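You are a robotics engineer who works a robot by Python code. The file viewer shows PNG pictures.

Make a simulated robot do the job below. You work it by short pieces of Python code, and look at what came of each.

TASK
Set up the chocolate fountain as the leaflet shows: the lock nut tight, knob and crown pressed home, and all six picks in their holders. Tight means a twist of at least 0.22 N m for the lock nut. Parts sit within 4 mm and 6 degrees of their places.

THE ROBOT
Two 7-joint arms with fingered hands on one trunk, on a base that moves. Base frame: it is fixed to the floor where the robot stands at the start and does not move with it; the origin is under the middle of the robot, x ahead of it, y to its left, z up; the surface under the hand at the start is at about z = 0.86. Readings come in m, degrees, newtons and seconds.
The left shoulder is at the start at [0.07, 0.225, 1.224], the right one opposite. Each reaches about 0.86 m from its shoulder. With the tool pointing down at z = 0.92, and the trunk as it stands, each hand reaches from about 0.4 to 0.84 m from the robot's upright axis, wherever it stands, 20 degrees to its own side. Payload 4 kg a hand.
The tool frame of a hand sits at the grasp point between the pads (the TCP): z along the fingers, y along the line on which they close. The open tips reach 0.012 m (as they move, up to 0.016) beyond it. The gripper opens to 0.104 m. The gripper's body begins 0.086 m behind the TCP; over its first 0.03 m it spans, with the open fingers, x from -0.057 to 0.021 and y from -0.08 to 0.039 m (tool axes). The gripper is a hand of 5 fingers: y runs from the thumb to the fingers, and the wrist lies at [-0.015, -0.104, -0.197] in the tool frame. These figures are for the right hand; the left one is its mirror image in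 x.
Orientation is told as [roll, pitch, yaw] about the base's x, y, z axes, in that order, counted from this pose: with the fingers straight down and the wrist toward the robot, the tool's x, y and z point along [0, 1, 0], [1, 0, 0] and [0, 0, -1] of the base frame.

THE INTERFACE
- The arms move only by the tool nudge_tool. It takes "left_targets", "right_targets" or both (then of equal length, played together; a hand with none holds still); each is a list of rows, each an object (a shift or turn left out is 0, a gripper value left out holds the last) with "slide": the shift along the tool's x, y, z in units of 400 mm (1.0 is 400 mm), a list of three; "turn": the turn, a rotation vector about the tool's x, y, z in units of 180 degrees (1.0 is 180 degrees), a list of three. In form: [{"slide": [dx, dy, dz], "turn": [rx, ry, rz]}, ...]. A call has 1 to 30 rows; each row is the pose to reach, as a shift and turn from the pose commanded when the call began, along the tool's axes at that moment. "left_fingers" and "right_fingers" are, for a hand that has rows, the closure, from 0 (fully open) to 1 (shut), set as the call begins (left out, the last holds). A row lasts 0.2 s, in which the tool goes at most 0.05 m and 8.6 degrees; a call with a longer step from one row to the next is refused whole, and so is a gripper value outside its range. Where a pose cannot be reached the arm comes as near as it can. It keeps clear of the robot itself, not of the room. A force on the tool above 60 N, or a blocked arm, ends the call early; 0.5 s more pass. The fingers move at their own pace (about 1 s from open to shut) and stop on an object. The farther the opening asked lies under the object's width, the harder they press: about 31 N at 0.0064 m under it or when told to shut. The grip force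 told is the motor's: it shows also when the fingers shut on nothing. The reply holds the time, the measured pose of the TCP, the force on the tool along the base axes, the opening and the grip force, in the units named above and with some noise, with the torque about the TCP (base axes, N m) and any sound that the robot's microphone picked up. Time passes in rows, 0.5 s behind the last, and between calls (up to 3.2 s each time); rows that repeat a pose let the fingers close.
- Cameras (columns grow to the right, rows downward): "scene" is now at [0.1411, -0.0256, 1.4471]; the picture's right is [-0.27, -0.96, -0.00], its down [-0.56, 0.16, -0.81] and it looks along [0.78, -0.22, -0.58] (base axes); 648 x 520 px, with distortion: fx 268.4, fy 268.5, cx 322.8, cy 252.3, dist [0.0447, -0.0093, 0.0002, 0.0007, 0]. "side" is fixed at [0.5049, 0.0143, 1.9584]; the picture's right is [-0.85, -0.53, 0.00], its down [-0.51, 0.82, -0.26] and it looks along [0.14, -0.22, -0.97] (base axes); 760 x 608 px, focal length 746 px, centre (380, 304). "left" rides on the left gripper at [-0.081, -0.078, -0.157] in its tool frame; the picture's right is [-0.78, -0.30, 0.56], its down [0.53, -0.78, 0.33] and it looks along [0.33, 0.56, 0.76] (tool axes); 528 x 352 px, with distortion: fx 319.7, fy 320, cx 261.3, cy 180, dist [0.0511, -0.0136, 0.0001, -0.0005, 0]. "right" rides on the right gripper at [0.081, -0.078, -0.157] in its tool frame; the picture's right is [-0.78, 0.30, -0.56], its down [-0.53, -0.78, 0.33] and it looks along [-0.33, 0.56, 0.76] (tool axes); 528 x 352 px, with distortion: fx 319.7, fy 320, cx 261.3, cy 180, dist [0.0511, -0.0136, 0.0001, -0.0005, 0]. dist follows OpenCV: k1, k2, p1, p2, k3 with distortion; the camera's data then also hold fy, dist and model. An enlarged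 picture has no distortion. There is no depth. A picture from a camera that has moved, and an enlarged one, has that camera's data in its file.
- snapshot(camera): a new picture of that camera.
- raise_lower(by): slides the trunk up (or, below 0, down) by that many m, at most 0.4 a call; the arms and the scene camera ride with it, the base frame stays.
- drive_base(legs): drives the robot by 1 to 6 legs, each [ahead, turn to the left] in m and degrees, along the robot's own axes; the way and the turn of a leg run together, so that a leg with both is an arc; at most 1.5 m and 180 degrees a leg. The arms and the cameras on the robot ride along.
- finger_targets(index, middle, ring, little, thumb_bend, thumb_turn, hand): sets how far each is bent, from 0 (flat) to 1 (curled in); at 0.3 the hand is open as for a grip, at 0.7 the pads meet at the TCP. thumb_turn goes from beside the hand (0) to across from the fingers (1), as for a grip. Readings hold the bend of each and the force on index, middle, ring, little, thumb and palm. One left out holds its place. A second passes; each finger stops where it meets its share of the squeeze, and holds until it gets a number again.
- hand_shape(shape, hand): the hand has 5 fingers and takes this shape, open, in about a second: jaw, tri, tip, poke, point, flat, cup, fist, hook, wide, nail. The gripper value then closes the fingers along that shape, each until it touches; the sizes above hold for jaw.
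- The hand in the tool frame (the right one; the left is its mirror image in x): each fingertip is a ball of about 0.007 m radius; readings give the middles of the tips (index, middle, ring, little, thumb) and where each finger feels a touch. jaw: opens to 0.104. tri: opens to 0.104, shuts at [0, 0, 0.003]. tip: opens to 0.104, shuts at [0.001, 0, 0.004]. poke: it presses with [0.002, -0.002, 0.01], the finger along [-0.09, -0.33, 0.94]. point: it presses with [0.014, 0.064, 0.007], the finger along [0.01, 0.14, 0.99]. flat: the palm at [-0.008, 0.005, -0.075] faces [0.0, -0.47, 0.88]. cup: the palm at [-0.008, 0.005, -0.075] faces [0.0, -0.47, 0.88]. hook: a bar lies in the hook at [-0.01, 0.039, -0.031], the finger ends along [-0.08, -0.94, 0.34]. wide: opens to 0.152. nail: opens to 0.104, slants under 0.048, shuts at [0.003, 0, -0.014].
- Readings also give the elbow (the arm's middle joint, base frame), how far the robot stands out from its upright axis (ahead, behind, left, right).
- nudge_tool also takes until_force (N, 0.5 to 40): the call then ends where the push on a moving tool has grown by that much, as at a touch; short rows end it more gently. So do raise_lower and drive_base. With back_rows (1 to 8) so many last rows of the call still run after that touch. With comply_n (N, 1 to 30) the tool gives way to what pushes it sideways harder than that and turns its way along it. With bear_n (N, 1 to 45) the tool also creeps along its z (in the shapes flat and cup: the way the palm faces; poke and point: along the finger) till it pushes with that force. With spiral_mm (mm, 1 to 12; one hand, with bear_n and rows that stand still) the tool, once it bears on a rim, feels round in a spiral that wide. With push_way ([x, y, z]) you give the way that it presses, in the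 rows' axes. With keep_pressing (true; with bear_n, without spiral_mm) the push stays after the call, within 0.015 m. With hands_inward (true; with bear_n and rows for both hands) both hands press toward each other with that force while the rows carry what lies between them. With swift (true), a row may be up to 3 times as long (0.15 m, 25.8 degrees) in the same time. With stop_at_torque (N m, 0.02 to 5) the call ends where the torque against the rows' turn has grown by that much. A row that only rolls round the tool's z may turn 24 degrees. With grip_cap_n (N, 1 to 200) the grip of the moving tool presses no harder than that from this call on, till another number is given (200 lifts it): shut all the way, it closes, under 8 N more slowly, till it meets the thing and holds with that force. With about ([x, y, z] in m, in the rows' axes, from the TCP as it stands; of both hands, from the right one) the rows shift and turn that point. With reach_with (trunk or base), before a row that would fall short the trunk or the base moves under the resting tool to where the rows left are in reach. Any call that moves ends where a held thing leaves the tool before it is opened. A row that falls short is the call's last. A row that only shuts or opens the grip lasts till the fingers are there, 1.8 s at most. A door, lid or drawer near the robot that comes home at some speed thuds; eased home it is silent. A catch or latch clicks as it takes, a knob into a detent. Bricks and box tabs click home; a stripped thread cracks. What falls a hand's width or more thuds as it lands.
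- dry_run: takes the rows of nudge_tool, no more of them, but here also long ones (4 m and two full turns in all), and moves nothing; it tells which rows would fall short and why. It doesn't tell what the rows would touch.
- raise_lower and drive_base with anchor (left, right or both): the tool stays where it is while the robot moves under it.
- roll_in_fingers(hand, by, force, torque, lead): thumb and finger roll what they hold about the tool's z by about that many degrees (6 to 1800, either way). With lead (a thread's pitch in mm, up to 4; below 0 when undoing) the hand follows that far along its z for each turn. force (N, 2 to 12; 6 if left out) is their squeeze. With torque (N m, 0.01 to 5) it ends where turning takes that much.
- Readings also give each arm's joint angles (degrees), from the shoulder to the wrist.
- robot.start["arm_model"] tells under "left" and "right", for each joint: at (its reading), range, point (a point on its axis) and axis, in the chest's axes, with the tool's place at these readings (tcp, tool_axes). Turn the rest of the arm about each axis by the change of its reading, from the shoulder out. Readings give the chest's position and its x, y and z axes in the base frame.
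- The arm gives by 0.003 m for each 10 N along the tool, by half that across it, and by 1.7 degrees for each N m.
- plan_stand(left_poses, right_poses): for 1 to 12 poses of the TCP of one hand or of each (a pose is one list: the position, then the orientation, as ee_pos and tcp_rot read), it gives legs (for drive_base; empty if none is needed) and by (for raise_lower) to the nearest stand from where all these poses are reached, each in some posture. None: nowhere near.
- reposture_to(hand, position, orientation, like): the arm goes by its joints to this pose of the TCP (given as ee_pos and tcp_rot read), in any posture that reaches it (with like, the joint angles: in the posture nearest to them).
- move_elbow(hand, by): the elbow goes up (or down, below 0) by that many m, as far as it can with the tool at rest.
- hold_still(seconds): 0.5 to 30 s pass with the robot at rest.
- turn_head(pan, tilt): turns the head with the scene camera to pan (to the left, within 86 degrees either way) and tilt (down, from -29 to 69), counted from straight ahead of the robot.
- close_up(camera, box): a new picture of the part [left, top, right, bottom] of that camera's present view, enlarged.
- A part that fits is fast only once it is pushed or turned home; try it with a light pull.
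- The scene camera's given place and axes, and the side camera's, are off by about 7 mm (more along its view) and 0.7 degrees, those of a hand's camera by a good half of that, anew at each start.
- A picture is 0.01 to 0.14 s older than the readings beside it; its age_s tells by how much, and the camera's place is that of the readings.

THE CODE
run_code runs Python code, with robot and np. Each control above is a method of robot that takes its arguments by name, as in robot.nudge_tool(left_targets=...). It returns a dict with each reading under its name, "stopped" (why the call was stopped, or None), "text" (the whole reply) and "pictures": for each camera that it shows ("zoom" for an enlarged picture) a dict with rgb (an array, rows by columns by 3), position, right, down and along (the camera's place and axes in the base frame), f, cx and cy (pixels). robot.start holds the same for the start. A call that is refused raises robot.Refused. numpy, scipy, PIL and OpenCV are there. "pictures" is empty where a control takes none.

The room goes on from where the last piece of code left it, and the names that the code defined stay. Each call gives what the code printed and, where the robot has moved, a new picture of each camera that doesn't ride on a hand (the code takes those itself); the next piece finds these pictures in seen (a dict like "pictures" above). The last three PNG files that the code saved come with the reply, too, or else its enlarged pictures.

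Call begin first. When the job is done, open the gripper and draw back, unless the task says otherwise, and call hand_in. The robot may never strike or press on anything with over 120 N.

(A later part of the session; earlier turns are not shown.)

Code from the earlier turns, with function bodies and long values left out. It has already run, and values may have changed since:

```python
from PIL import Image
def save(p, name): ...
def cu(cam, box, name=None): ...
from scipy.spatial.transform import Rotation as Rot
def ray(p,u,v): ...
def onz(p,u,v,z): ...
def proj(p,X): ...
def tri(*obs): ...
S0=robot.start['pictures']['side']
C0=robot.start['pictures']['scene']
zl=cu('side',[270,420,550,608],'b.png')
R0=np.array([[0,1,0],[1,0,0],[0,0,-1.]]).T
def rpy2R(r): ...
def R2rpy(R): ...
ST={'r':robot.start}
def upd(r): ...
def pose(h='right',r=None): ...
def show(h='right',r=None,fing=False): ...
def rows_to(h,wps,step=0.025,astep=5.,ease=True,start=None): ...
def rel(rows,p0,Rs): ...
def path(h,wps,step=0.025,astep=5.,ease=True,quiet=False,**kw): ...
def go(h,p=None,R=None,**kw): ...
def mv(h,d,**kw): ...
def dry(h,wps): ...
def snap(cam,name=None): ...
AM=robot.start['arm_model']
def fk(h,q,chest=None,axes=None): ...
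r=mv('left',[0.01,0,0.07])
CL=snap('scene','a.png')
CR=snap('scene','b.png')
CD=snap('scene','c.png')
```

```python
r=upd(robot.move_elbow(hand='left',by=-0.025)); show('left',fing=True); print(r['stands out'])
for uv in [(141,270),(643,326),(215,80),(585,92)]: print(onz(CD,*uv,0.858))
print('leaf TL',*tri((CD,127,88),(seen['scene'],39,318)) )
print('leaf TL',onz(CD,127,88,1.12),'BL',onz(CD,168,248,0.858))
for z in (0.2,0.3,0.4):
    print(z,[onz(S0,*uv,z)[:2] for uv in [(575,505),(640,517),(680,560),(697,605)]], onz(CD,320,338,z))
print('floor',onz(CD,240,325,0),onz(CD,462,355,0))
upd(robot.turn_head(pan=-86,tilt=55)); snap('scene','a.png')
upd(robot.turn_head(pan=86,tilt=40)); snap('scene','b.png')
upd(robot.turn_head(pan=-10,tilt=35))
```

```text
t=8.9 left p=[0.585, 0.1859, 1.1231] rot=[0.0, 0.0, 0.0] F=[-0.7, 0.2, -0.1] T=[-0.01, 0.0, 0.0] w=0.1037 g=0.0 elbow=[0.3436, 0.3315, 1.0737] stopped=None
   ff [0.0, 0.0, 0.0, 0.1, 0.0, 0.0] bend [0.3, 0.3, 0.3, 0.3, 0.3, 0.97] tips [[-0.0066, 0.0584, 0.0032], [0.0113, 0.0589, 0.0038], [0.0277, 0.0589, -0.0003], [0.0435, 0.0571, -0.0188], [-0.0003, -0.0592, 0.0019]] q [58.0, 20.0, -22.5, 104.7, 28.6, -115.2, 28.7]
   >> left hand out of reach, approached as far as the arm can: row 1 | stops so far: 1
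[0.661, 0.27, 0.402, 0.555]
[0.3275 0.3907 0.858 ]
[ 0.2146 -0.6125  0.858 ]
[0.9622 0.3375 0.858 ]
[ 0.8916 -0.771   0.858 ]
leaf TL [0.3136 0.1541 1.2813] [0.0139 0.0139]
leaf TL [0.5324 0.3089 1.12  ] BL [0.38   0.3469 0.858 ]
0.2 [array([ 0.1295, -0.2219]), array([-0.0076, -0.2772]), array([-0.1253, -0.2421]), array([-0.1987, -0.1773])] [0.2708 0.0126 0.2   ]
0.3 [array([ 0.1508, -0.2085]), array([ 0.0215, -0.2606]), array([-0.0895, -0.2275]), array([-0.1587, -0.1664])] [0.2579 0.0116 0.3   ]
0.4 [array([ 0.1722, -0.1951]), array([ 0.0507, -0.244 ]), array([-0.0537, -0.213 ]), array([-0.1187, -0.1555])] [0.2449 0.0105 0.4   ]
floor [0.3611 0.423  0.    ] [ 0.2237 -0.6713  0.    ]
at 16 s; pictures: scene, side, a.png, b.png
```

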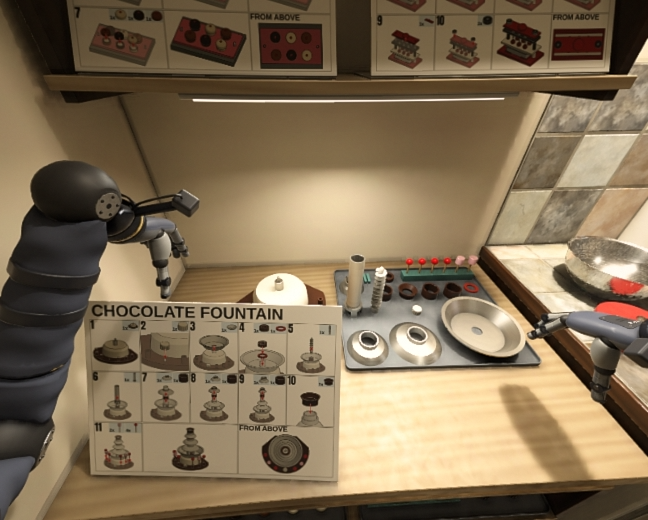

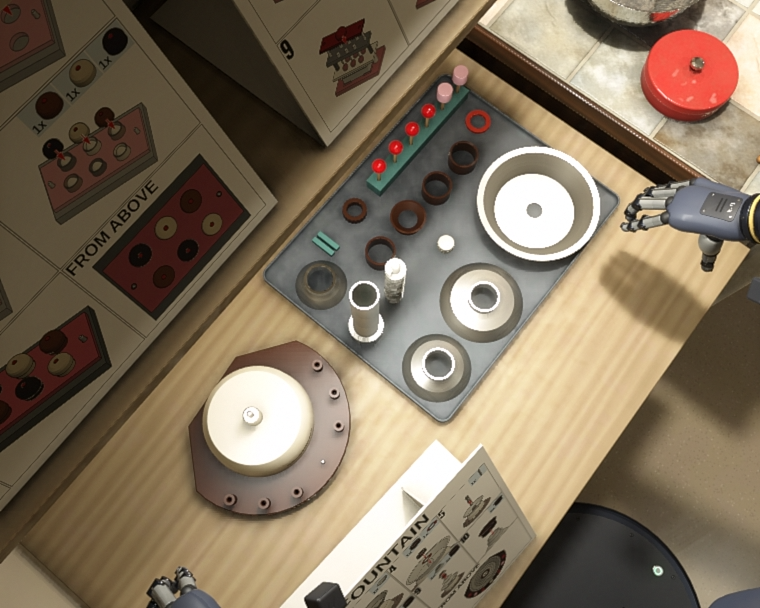

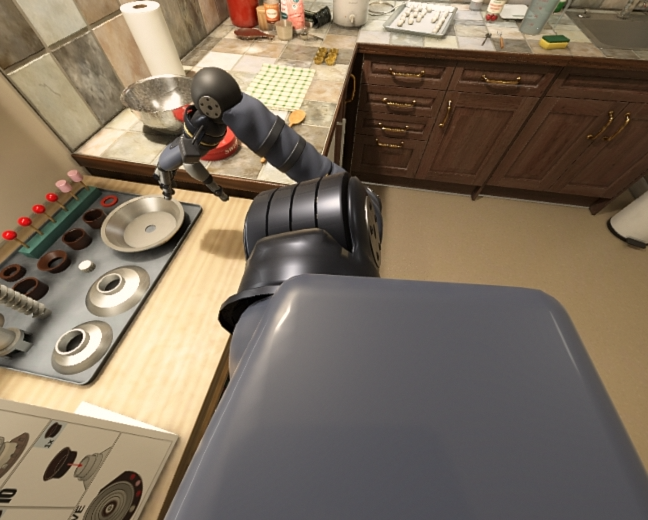

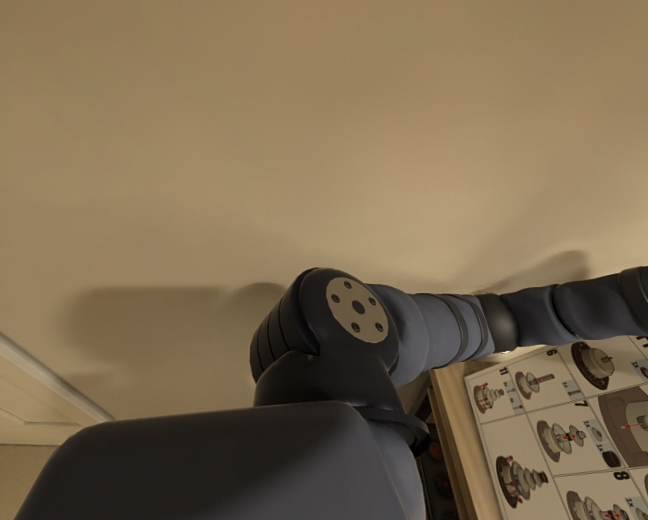

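```python
r=mv('left',[0.0,-0.03,-0.02],step=0.012); show('left',fing=True); print(r['stands out'])
```

```text
t=17.9 left p=[0.5833, 0.1513, 1.1016] rot=[-0.4, 0.6, -0.5] F=[0.3, 0.0, 1.1] T=[-0.02, 0.02, -0.01] w=0.1037 g=0.1 elbow=[0.344, 0.3287, 1.0727] stopped=stopped in row 4 (left hand): the arm was blocked; the commanded pose is now the measured one
   >> left joints allow a turn about the tool's z of: [150.0, -140.0] | the left forearm leant on something, up to 56 N | hardest press of base, trunk or arm so far: 46 N | stops so far: 2 | stopped in row 4 (left hand): the arm was blocked; the commanded pose is now the measured one
t=17.9 left p=[0.5833, 0.1513, 1.1016] rot=[-0.4, 0.6, -0.5] F=[0.3, 0.0, 1.1] T=[-0.02, 0.02, -0.01] w=0.1037 g=0.1 elbow=[0.344, 0.3287, 1.0727] stopped=stopped in row 4 (left hand): the arm was blocked; the commanded pose is now the measured one
   ff [0.1, 0.1, 0.0, 0.1, 0.1, 0.0] bend [0.3, 0.3, 0.3, 0.3, 0.3, 0.97] tips [[-0.0066, 0.0584, 0.0032], [0.0113, 0.0589, 0.0038], [0.0277, 0.0589, -0.0003], [0.0435, 0.0571, -0.0188], [-0.0003, -0.0592, 0.0019]] q [57.9, 19.9, -29.4, 104.7, 30.1, -112.0, 35.1]
   >> left joints allow a turn about the tool's z of: [150.0, -140.0] | the left forearm leant on something, up to 56 N | hardest press of base, trunk or arm so far: 46 N | stops so far: 2 | stopped in row 4 (left hand): the arm was blocked; the commanded pose is now the measured one
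[0.66, 0.27, 0.401, 0.553]
at 18 s; hardest press of base, trunk or arm so far: 46 N; pictures: scene, side
```

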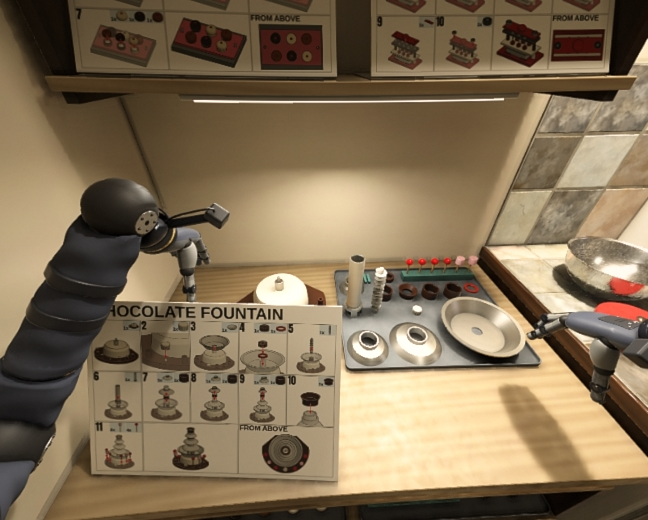

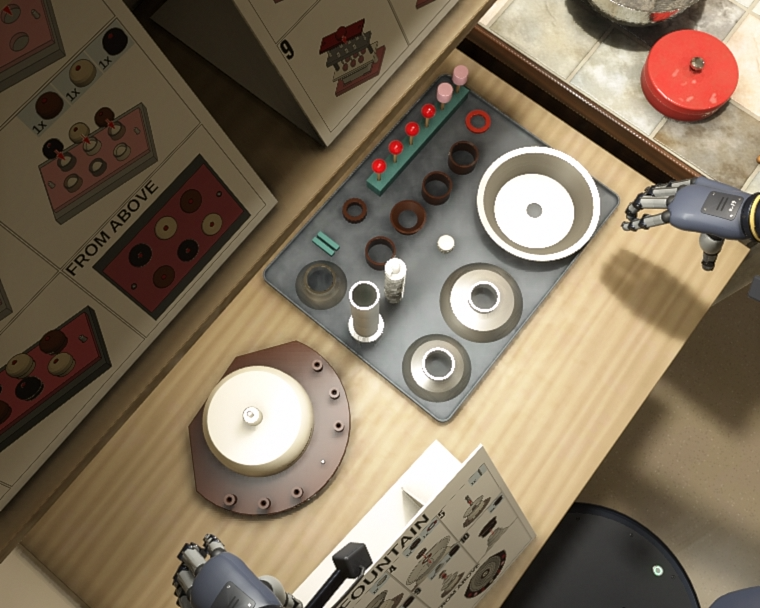

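```python
r=upd(robot.drive_base(legs=[[0,-5]])); show('left'); print(r['robot x, y, heading'], r['stands out'])
```

```text
t=19.4 left p=[0.5955, 0.1002, 1.1022] rot=[-0.3, 0.6, -5.5] F=[0.1, 0.0, 0.2] T=[0.01, 0.0, -0.02] w=0.1037 g=0.1 elbow=[0.371, 0.296, 1.0742] stopped=None
   >> the left forearm leant on something, up to 12 N | hardest press of base, trunk or arm so far: 46 N | stops so far: 2
[-0.0007, -0.0, -4.7] [0.661, 0.27, 0.398, 0.554]
at 19 s; hardest press of base, trunk or arm so far: 46 N; pictures: scene, side
```

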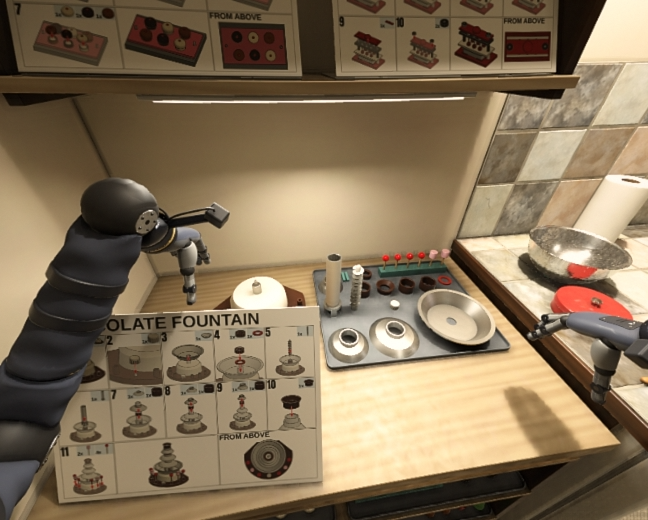

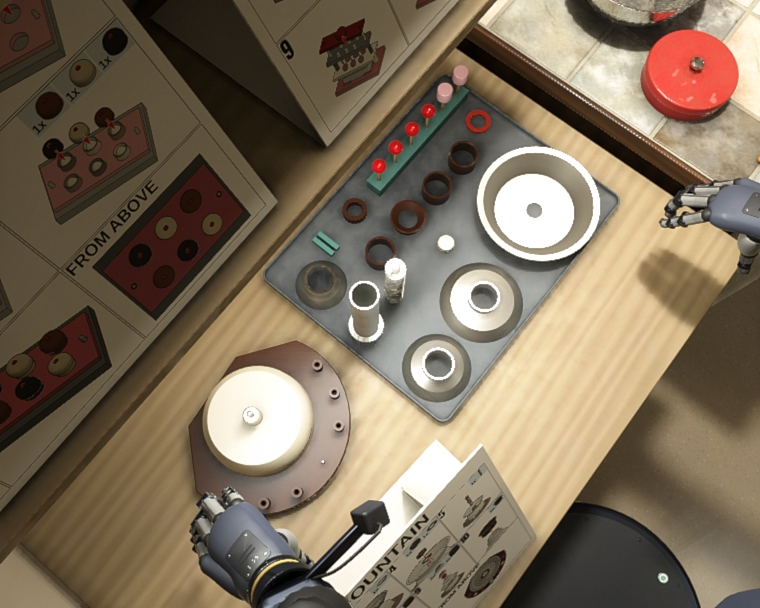

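```python
r=upd(robot.raise_lower(by=0.12)); show('left'); print(r['robot x, y, heading'], r['stands out'], r['chest position'])
if not r['stopped']:
    r=upd(robot.drive_base(legs=[[-0.38,0]])); show('left'); show('right'); print(r['robot x, y, heading'], r['stands out'])
upd(robot.turn_head(pan=0,tilt=55)); CD2=snap('scene','a.png')
upd(robot.turn_head(pan=-10,tilt=30))
```

```text
t=21.4 left p=[0.5957, 0.0997, 1.2215] rot=[-0.3, 0.6, -5.5] F=[-0.9, -0.4, -0.6] T=[-0.03, 0.04, -0.02] w=0.1037 g=0.0 elbow=[0.3713, 0.2939, 1.1906] stopped=None
   >> hardest press of base, trunk or arm so far: 46 N | stops so far: 2
[-0.0007, -0.0, -4.7] [0.661, 0.27, 0.398, 0.554] [0.0011, -0.0001, 1.3446]
t=23.9 left p=[0.2214, 0.133, 1.2202] rot=[-0.3, 0.6, -5.3] F=[-0.1, -0.2, 0.7] T=[-0.01, 0.04, -0.03] w=0.1037 g=0.0 elbow=[-0.0079, 0.3293, 1.1892] stopped=None
   >> hardest press of base, trunk or arm so far: 46 N | stops so far: 2
t=23.9 right p=[-0.0664, -0.4796, 1.131] rot=[0.0, 0.2, -4.6] F=[0.0, 0.5, 0.5] T=[0.03, 0.02, -0.02] w=0.1037 g=0.0 elbow=[-0.4099, -0.4406, 1.1352] stopped=None
   >> hardest press of base, trunk or arm so far: 46 N | stops so far: 2
[-0.3741, 0.0352, -4.3] [0.663, 0.27, 0.398, 0.554]
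at 26 s; hardest press of base, trunk or arm so far: 46 N; pictures: scene, side, a.png
```

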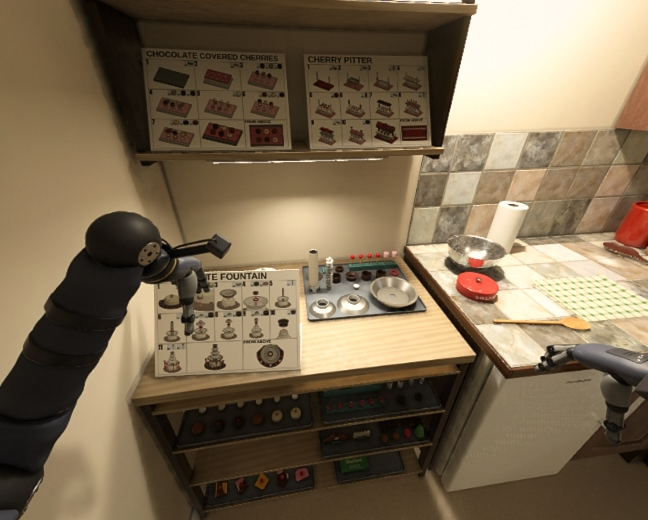

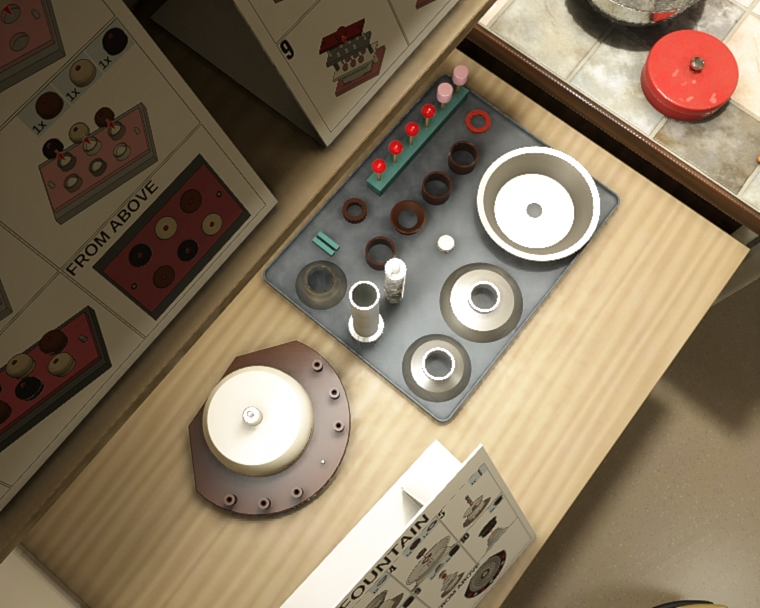

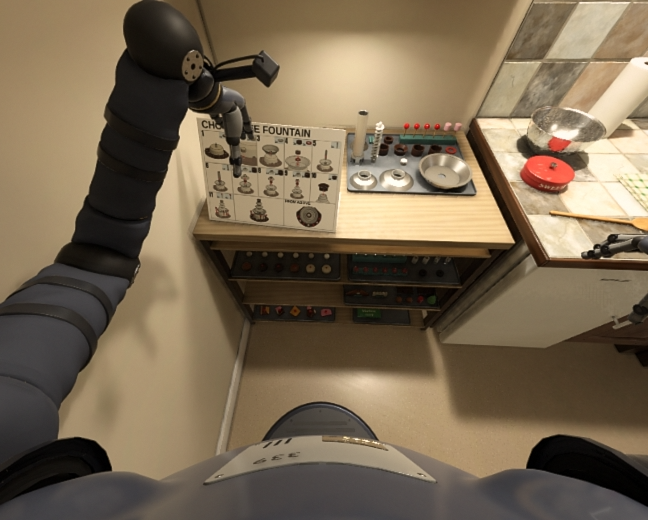

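```python
CF=seen['scene']
print('lowshelf',[onz(CD2,*uv,0.1) for uv in [(252,322),(425,326)]], 'floor',[onz(CD2,*uv,0.0) for uv in [(249,326),(428,331),(441,344),(545,348),(215,455),(243,325)]])
print('side counter',[tri((CD2,*a),(CF,*b)) for a,b in [((537,261),(506,370)),((472,120),(405,248))]], onz(CD2,537,261,0.89))
print('shelf R',tri((C0,572,72),(CF,445,148),(CR,182,73)))
print('shelf L',tri((CL,484,117),(CF,135,154)))
print('lamp L',tri((C0,146,98),(CF,213,163))); print('lamp R',tri((C0,459,94),(CF,383,159)))
d=dry('right',[(pose('right')[0]+[0.05,0,0],None)]); print({k:v for k,v in d.items() if k!='pictures'})
r=upd(robot.drive_base(legs=[[0,-36]])); show('left'); show('right'); print(r['robot x, y, heading'], r['stands out'])
```

```text
lowshelf [array([0.3212, 0.3661, 0.1   ]), array([ 0.223 , -0.5754,  0.1   ])] floor [array([0.3381, 0.4057, 0.    ]), array([ 0.2258, -0.6249,  0.    ]), array([ 0.1492, -0.6736,  0.    ]), array([ 0.0905, -1.225 ,  0.    ]), array([-0.2434,  0.5081,  0.    ]), array([0.3472, 0.441 , 0.    ])]
side counter [(array([ 0.2962, -0.9108,  0.5903]), array([0.0031, 0.0031])), (array([ 0.887 , -0.7456,  0.8702]), array([0.0008, 0.0008]))] [ 0.1251 -0.6144  0.89  ]
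shelf R (array([ 0.6152, -0.65  ,  1.42  ]), array([0.003 , 0.0011, 0.0037]))
shelf L (array([0.7726, 0.3433, 1.4147]), array([0.0021, 0.0021]))
lamp L (array([0.7374, 0.1189, 1.3879]), array([0.0006, 0.0006]))
lamp R (array([ 0.6532, -0.4423,  1.3886]), array([0.0007, 0.0007]))
{'stopped': None, 'text': 'every row is in reach\nright fingertips at the last pose, as now bent (base frame): [[0.04, -0.479, 1.13], [0.039, -0.496, 1.129], [0.038, -0.513, 1.133], [0.035, -0.528, 1.152], [-0.077, -0.476, 1.131]]', 'every row is in reach': '', 'right fingertips at the last pose, as now bent (base frame)': [[0.04, -0.479, 1.13], [0.039, -0.496, 1.129], [0.038, -0.513, 1.133], [0.035, -0.528, 1.152], [-0.077, -0.476, 1.131]]}
t=29.0 left p=[0.1627, -0.2377, 1.2216] rot=[-0.3, 0.5, -41.6] F=[0.6, -0.4, -0.7] T=[-0.03, 0.02, 0.0] w=0.1037 g=0.1 elbow=[0.0983, 0.0524, 1.1897] stopped=None
   >> hardest press of base, trunk or arm so far: 46 N | stops so far: 2
t=29.0 right p=[-0.43, -0.5631, 1.1321] rot=[0.0, 0.0, -40.9] F=[0.3, 0.9, 0.3] T=[0.02, 0.02, 0.0] w=0.1037 g=0.0 elbow=[-0.6806, -0.3288, 1.1335] stopped=None
   >> hardest press of base, trunk or arm so far: 46 N | stops so far: 2
[-0.3746, 0.0352, -40.9] [0.661, 0.27, 0.398, 0.555]
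at 29 s; hardest press of base, trunk or arm so far: 46 N; pictures: scene, side
```

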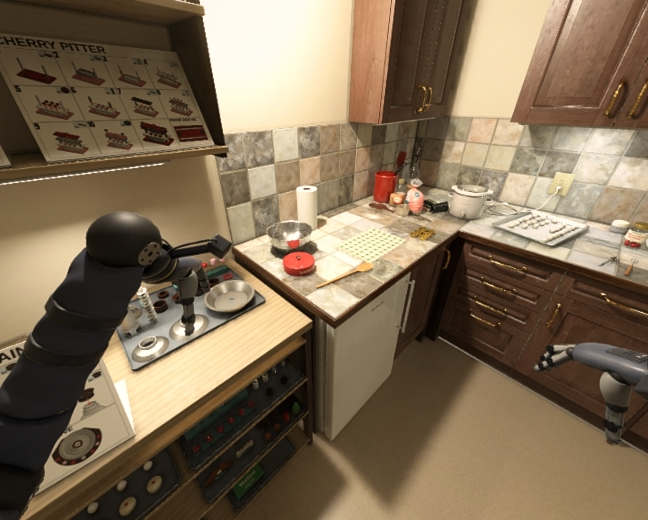

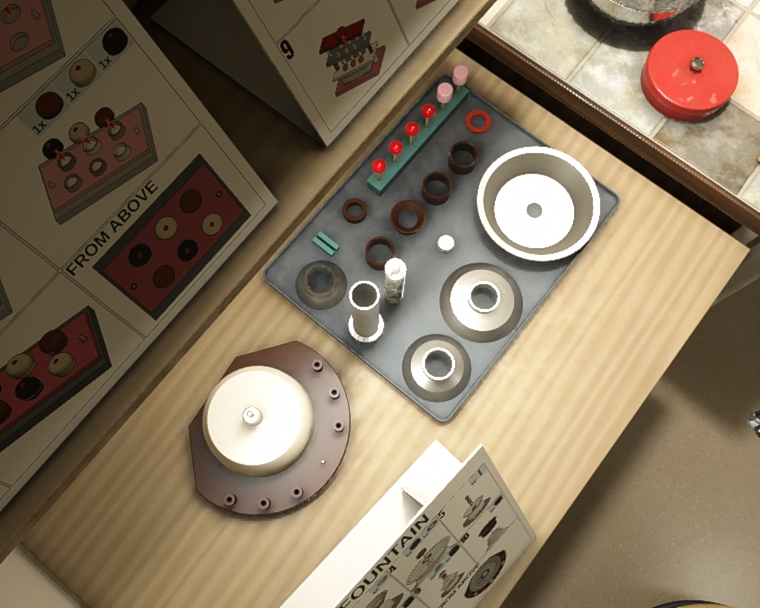

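```python
CG=seen['scene']
print('side counter corner',tri((CD2,537,261),(CG,333,323)))
upd(robot.turn_head(pan=-86,tilt=30)); snap('scene','a.png')
upd(robot.turn_head(pan=-45,tilt=40)); snap('scene','b.png')
upd(robot.turn_head(pan=0,tilt=30))
for q in ([-45,12,0,125,0,-60,0],[-40,10,0,110,0,-60,0],[-40,10,0,120,0,-70,0]):
    p,R,pts,ax=fk('left',q,chest=[0,0,0],axes=np.eye(3)); print(q,p,R2rpy(R),pts[3],pts[5])
p,R,pts,ax=fk('left',ST['r']['left_joint angles']); print(p,R2rpy(R),pts[3],pose('left')[0])
```

```text
side counter corner (array([ 0.1917, -0.7211,  0.7845]), array([0.0049, 0.0049]))
[-45, 12, 0, 125, 0, -60, 0] [ 0.197   0.2715 -0.5378] [ 8.8642 17.4329 -5.8758] [-0.1443  0.2938 -0.2423] [ 0.155   0.2601 -0.3184]
[-40, 10, 0, 110, 0, -60, 0] [ 0.1633  0.2818 -0.6108] [ 8.6    27.1663 -2.5206] [-0.1237  0.2825 -0.2618] [ 0.1598  0.2672 -0.3876]
[-40, 10, 0, 120, 0, -70, 0] [ 0.1802  0.273  -0.5601] [ 8.6    27.1663 -2.52  ] [-0.1237  0.2825 -0.2618] [ 0.1766  0.2585 -0.3369]
[ 0.1636 -0.2373  1.2201] [ -0.3317   0.6995 -41.5591] [0.0986 0.0525 1.1896] [ 0.1631 -0.2373  1.2216]
at 34 s; hardest press of base, trunk or arm so far: 46 N; pictures: scene, side, a.png, b.png
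```

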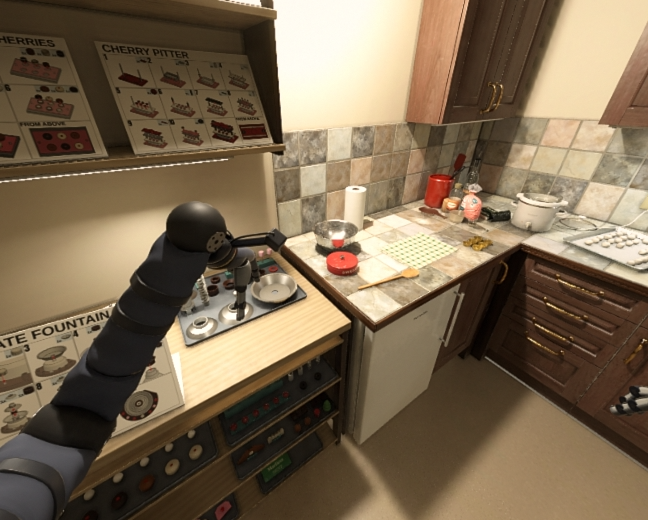

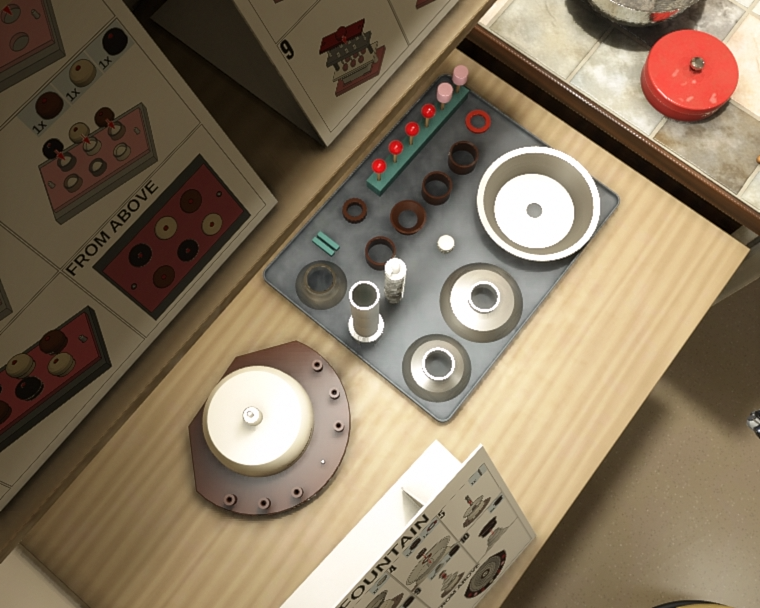

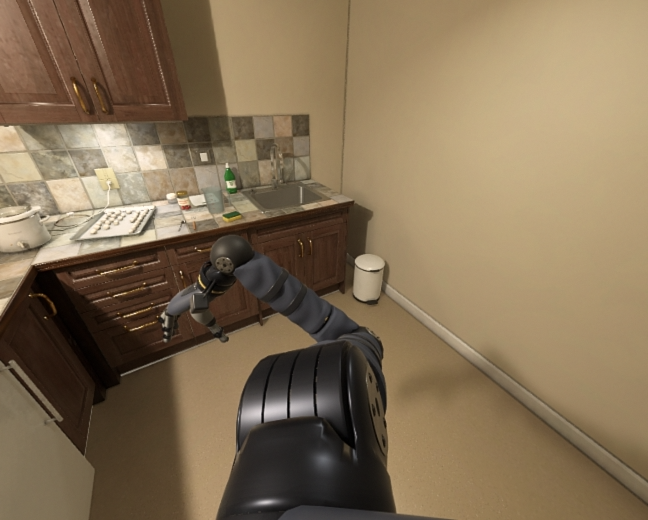

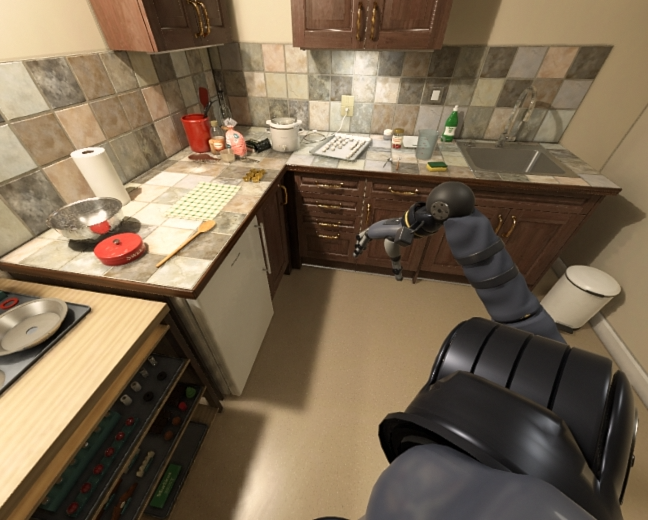

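```python
r=upd(robot.drive_base(legs=[[0,-71],[0.47,0]])); show('left'); show('right'); print(r['robot x, y, heading'], r['stands out'])
q=[-45,12,0,125,0,-60,0]
p,R,pts,ax=fk('left',q); print(p,R2rpy(R))
try:
    r=upd(robot.reposture_to(hand='left',position=p.tolist(),orientation=R2rpy(R).tolist(),like=q)); show('left',fing=True); print(r['stands out'])
except robot.Refused as e: print('refused',e)
```

```text
t=40.0 left p=[-0.6521, -0.9994, 1.2232] rot=[-0.3, 0.6, -113.6] F=[0.1, -0.4, 0.7] T=[-0.01, 0.0, 0.03] w=0.1037 g=0.1 elbow=[-0.3964, -0.8476, 1.1889] stopped=None
   >> hardest press of base, trunk or arm so far: 46 N | stops so far: 2
t=40.0 right p=[-1.145, -0.535, 1.1325] rot=[0.0, -0.1, -112.9] F=[0.4, 0.2, -0.2] T=[-0.03, 0.01, 0.03] w=0.1037 g=0.0 elbow=[-0.9997, -0.2245, 1.1322] stopped=None
   >> hardest press of base, trunk or arm so far: 46 N | stops so far: 2
[-0.5633, -0.4046, -113.1] [0.659, 0.27, 0.398, 0.554]
[-0.3895 -0.6902  0.8069] [   8.8763   17.3658 -118.8503]
t=43.8 left p=[-0.3893, -0.6894, 0.8064] rot=[8.8, 17.4, -119.0] F=[-0.5, 0.1, 0.6] T=[-0.01, -0.02, -0.01] w=0.1037 g=0.1 elbow=[-0.232, -0.3851, 1.1046] stopped=None
   ff [0.0, 0.0, 0.0, 0.1, 0.0, 0.0] bend [0.3, 0.3, 0.3, 0.3, 0.3, 0.97] tips [[-0.0066, 0.0584, 0.0032], [0.0113, 0.0589, 0.0038], [0.0277, 0.0589, -0.0003], [0.0435, 0.0571, -0.0188], [-0.0003, -0.0592, 0.0019]] q [-45.3, 12.9, -0.5, 125.2, 0.0, -59.8, 0.9]
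   >> hardest press of base, trunk or arm so far: 46 N | stops so far: 2
[0.425, 0.27, 0.357, 0.554]
at 44 s; hardest press of base, trunk or arm so far: 46 N; pictures: scene, side
```

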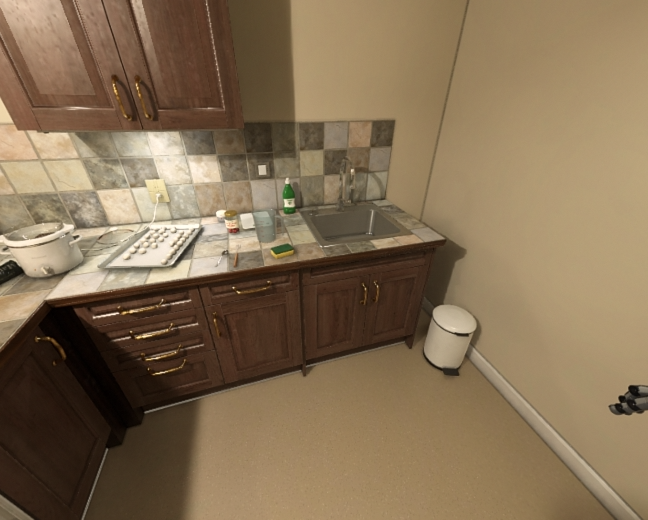

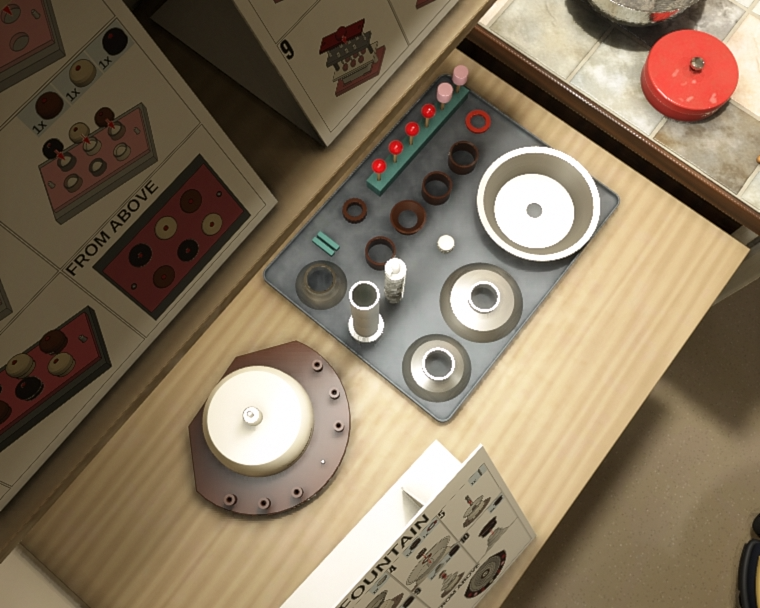

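```python
def rb(x,y,z):
    X,Y,h=ST['r']['robot x, y, heading']; c,s=np.cos(np.radians(h)),np.sin(np.radians(h)); ch=ST['r']['chest position']
    return np.array([ch[0]+c*x-s*y,ch[1]+s*x+c*y,z])
def hd(): return ST['r']['robot x, y, heading'][2]
r=go('right',rb(0.55,-0.1,1.15),[0,0,hd()+70]); show('right',fing=True)
upd(robot.turn_head(pan=-15,tilt=45))
def around(cam,X,half,name=None,view=None):
    v=view or snap(cam); u=proj(v,X)[0]; H,W=v['rgb'].shape[:2]; hw=half; hh=half*H/W
    cx=min(max(u[0],hw),W-hw); cy=min(max(u[1],hh),H-hh)
    return cu(cam,[cx-hw,cy-hh,cx+hw,cy+hh],name)
def grid(ps,name,cols=2,scale=1.0):
    ims=[Image.fromarray(np.asarray(p['rgb'] if isinstance(p,dict) else p).astype(np.uint8)) for p in ps]
    w=max(i.width for i in ims);h=max(i.height for i in ims); rows=-(-len(ims)//cols)
    G=Image.new('RGB',(w*cols,h*rows))
    for k,i in enumerate(ims): G.paste(i,((k%cols)*w,(k//cols)*h))
    if scale!=1: G=G.resize((int(G.width*scale),int(G.height*scale)),Image.LANCZOS)
    G.save(name)
def still(h='right',n=1,**kw):
    return upd(robot.nudge_tool(**{h+'_targets':[{}]*n},**kw))
def grip(c,h='right',n=1,**kw):
    return still(h,n,**{h+'_fingers':c},**kw)
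ims=[]; TIPS={}
for sh in ['jaw','tri','tip','nail']:
    upd(robot.hand_shape(shape=sh,hand='right'))
    for c in [0.0,0.3,0.5,0.65,0.8,1.0]:
        r=grip(c); TIPS[sh,c]=np.array(r['right_fingertips'])
        print(sh,c,r['right_width'],r['right_bend'],r['right_fingertips'])
        if c==0.65: ims.append(around('scene',pose()[0]+[0,0,0.05],75))
grid(ims,'a.png')
```

```text
t=48.8 right p=[-0.8705, -0.8702, 1.1496] rot=[0.2, 0.2, -43.1] F=[-0.1, -0.5, -0.4] T=[0.0, -0.02, 0.02] w=0.1038 g=0.1 elbow=[-1.0272, -0.5581, 1.1831] stopped=None
   >> right joints allow a turn about the tool's z of: [190.0, -150.0] | hardest press of base, trunk or arm so far: 46 N | stops so far: 2
t=48.8 right p=[-0.8705, -0.8702, 1.1496] rot=[0.2, 0.2, -43.1] F=[-0.1, -0.5, -0.4] T=[0.0, -0.02, 0.02] w=0.1038 g=0.1 elbow=[-1.0272, -0.5581, 1.1831] stopped=None
   ff [0.0, 0.0, 0.0, 0.0, 0.0, 0.0] bend [0.3, 0.3, 0.3, 0.3, 0.3, 0.97] tips [[0.006, 0.0581, 0.0021], [-0.011, 0.0598, 0.0044], [-0.0283, 0.0588, 0.0002], [-0.0431, 0.0568, -0.0197], [-0.0003, -0.0594, 0.0015]] q [54.1, 27.7, -34.8, 95.9, 72.5, -90.8, -22.9]
   >> right joints allow a turn about the tool's z of: [190.0, -150.0] | hardest press of base, trunk or arm so far: 46 N | stops so far: 2
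jaw 0.0 0.1038 [0.3, 0.3, 0.3, 0.3, 0.3, 0.97] [[0.006, 0.0581, 0.0021], [-0.011, 0.0598, 0.0044], [-0.0283, 0.0588, 0.0002], [-0.0431, 0.0568, -0.0197], [-0.0003, -0.0594, 0.0015]]
jaw 0.3 0.0681 [0.43, 0.43, 0.42, 0.42, 0.45, 0.99] [[0.0056, 0.0419, 0.0037], [-0.0114, 0.0437, 0.0036], [-0.0261, 0.0439, -0.0005], [-0.0434, 0.0461, -0.0127], [-0.0007, -0.0381, 0.0034]]
jaw 0.5 0.0515 [0.5, 0.5, 0.5, 0.5, 0.5, 1.0] [[0.006, 0.0329, 0.0052], [-0.0108, 0.0327, 0.004], [-0.0271, 0.0333, 0.0003], [-0.042, 0.0363, -0.0121], [-0.0005, -0.033, 0.0032]]
jaw 0.65 0.037 [0.56, 0.56, 0.56, 0.56, 0.55, 1.0] [[0.0053, 0.0246, 0.004], [-0.0109, 0.025, 0.0043], [-0.0275, 0.0258, 0.0], [-0.0421, 0.0274, -0.0118], [0.0001, -0.0264, 0.0022]]
jaw 0.8 0.0212 [0.66, 0.64, 0.62, 0.62, 0.63, 1.0] [[0.0053, 0.0136, 0.0028], [-0.0106, 0.0157, 0.0027], [-0.0269, 0.0187, 0.0004], [-0.0431, 0.0205, -0.0122], [0.0003, -0.0116, 0.0007]]
jaw 1.0 0.0 [0.7, 0.71, 0.71, 0.71, 0.7, 1.0] [[0.0054, 0.0039, 0.004], [-0.0108, 0.0033, 0.0038], [-0.0267, 0.0043, 0.0001], [-0.0432, 0.0057, -0.0116], [-0.0004, -0.0058, 0.0031]]
tri 0.0 0.0968 [0.3, 0.3, 0.95, 0.96, 0.34, 0.97] [[0.0096, 0.0588, 0.0028], [-0.0083, 0.0593, 0.0046], [-0.0246, -0.0066, -0.0554], [-0.0373, -0.0082, -0.0617], [0.0001, -0.059, 0.0026]]
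tri 0.3 0.0722 [0.42, 0.42, 0.95, 0.96, 0.43, 0.99] [[0.0091, 0.0434, 0.0041], [-0.0094, 0.0448, 0.0034], [-0.0246, -0.0066, -0.0554], [-0.0373, -0.0082, -0.0617], [0.0, -0.0448, 0.0028]]
tri 0.5 0.0513 [0.5, 0.5, 0.95, 0.96, 0.5, 1.0] [[0.0099, 0.0329, 0.0049], [-0.0098, 0.0335, 0.0032], [-0.0246, -0.0066, -0.0554], [-0.0362, -0.0081, -0.0619], [-0.0003, -0.0343, 0.0036]]
tri 0.65 0.0379 [0.56, 0.56, 0.95, 0.96, 0.56, 1.0] [[0.0073, 0.0246, 0.0027], [-0.0098, 0.0253, 0.0037], [-0.0246, -0.0066, -0.0554], [-0.0361, -0.0078, -0.0609], [0.0001, -0.0262, 0.0029]]
tri 0.8 0.0199 [0.62, 0.62, 0.95, 0.96, 0.62, 1.0] [[0.0103, 0.0169, 0.0044], [-0.0086, 0.0175, 0.004], [-0.0245, -0.0061, -0.0569], [-0.0357, -0.0082, -0.0625], [0.0002, -0.017, 0.0029]]
tri 1.0 0.0 [0.71, 0.72, 0.96, 0.97, 0.71, 1.0] [[0.0087, 0.0026, 0.0039], [-0.0083, 0.0012, 0.0026], [-0.0252, -0.0071, -0.0569], [-0.0362, -0.0076, -0.0639], [0.0, -0.003, 0.0017]]
tip 0.0 0.0919 [0.31, 0.93, 0.95, 0.96, 0.34, 0.98] [[0.0009, 0.0569, 0.0034], [-0.0076, -0.0043, -0.0471], [-0.0242, -0.0072, -0.055], [-0.0358, -0.0091, -0.0622], [0.0, -0.0589, 0.0015]]
tip 0.3 0.0725 [0.42, 0.93, 0.95, 0.96, 0.43, 1.0] [[-0.0005, 0.0433, 0.0039], [-0.0076, -0.0043, -0.0471], [-0.0252, -0.0065, -0.0545], [-0.0372, -0.0085, -0.0623], [0.0004, -0.0441, 0.0023]]
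tip 0.5 0.0507 [0.49, 0.93, 0.95, 0.96, 0.51, 1.0] [[-0.0005, 0.0328, 0.0038], [-0.0102, -0.0039, -0.0474], [-0.0252, -0.0065, -0.0545], [-0.0356, -0.0078, -0.0614], [0.0, -0.0341, 0.0029]]
tip 0.65 0.0335 [0.56, 0.93, 0.95, 0.96, 0.57, 1.0] [[-0.0003, 0.0247, 0.0041], [-0.0102, -0.0039, -0.0474], [-0.0252, -0.0065, -0.0545], [-0.0369, -0.0077, -0.0609], [-0.0007, -0.0264, 0.0036]]
tip 0.8 0.0194 [0.62, 0.93, 0.95, 0.96, 0.62, 1.0] [[0.0001, 0.0165, 0.004], [-0.0076, -0.0038, -0.0466], [-0.0252, -0.0065, -0.0545], [-0.0359, -0.0081, -0.0617], [-0.0011, -0.0182, 0.0024]]
tip 1.0 0.0 [0.7, 0.94, 0.96, 0.97, 0.7, 1.0] [[0.0019, 0.003, 0.0035], [-0.0077, -0.0037, -0.0484], [-0.025, -0.0064, -0.0556], [-0.0355, -0.0081, -0.0625], [-0.0014, -0.0066, 0.0026]]
nail 0.0 0.0978 [0.3, 0.93, 0.95, 0.96, 0.34, 0.98] [[0.0008, 0.0583, 0.0035], [-0.009, -0.0042, -0.0466], [-0.0256, -0.0069, -0.0564], [-0.0368, -0.008, -0.0612], [-0.0004, -0.0592, 0.0025]]
nail 0.3 0.0721 [0.42, 0.93, 0.95, 0.96, 0.42, 1.0] [[0.0, 0.0431, 0.0043], [-0.009, -0.0042, -0.0466], [-0.0252, -0.0063, -0.0549], [-0.0364, -0.0081, -0.0622], [-0.0001, -0.044, 0.0031]]
nail 0.5 0.0424 [0.65, 0.94, 0.96, 0.97, 0.4, 1.0] [[0.0013, 0.0258, -0.0114], [-0.0088, -0.0032, -0.0488], [-0.0243, -0.0077, -0.0575], [-0.0356, -0.0076, -0.063], [0.0012, -0.0257, -0.0129]]
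nail 0.65 0.0374 [0.67, 0.93, 0.95, 0.96, 0.45, 1.0] [[0.0027, 0.0251, -0.0144], [-0.0094, -0.0042, -0.0472], [-0.0258, -0.0063, -0.0555], [-0.0369, -0.0086, -0.0624], [0.0021, -0.0256, -0.0159]]
nail 0.8 0.0192 [0.73, 0.93, 0.95, 0.96, 0.5, 1.0] [[0.0028, 0.0157, -0.0142], [-0.0094, -0.0042, -0.0472], [-0.0258, -0.0063, -0.0555], [-0.0361, -0.0078, -0.0612], [0.0031, -0.0169, -0.0151]]
nail 1.0 0.0 [0.76, 0.93, 0.95, 0.96, 0.51, 1.0] [[0.0039, 0.0033, -0.0127], [-0.0094, -0.0042, -0.0472], [-0.0247, -0.0069, -0.0549], [-0.037, -0.0083, -0.0618], [0.0021, -0.0072, -0.014]]
at 81 s; hardest press of base, trunk or arm so far: 46 N; pictures: scene, side, a.png
```

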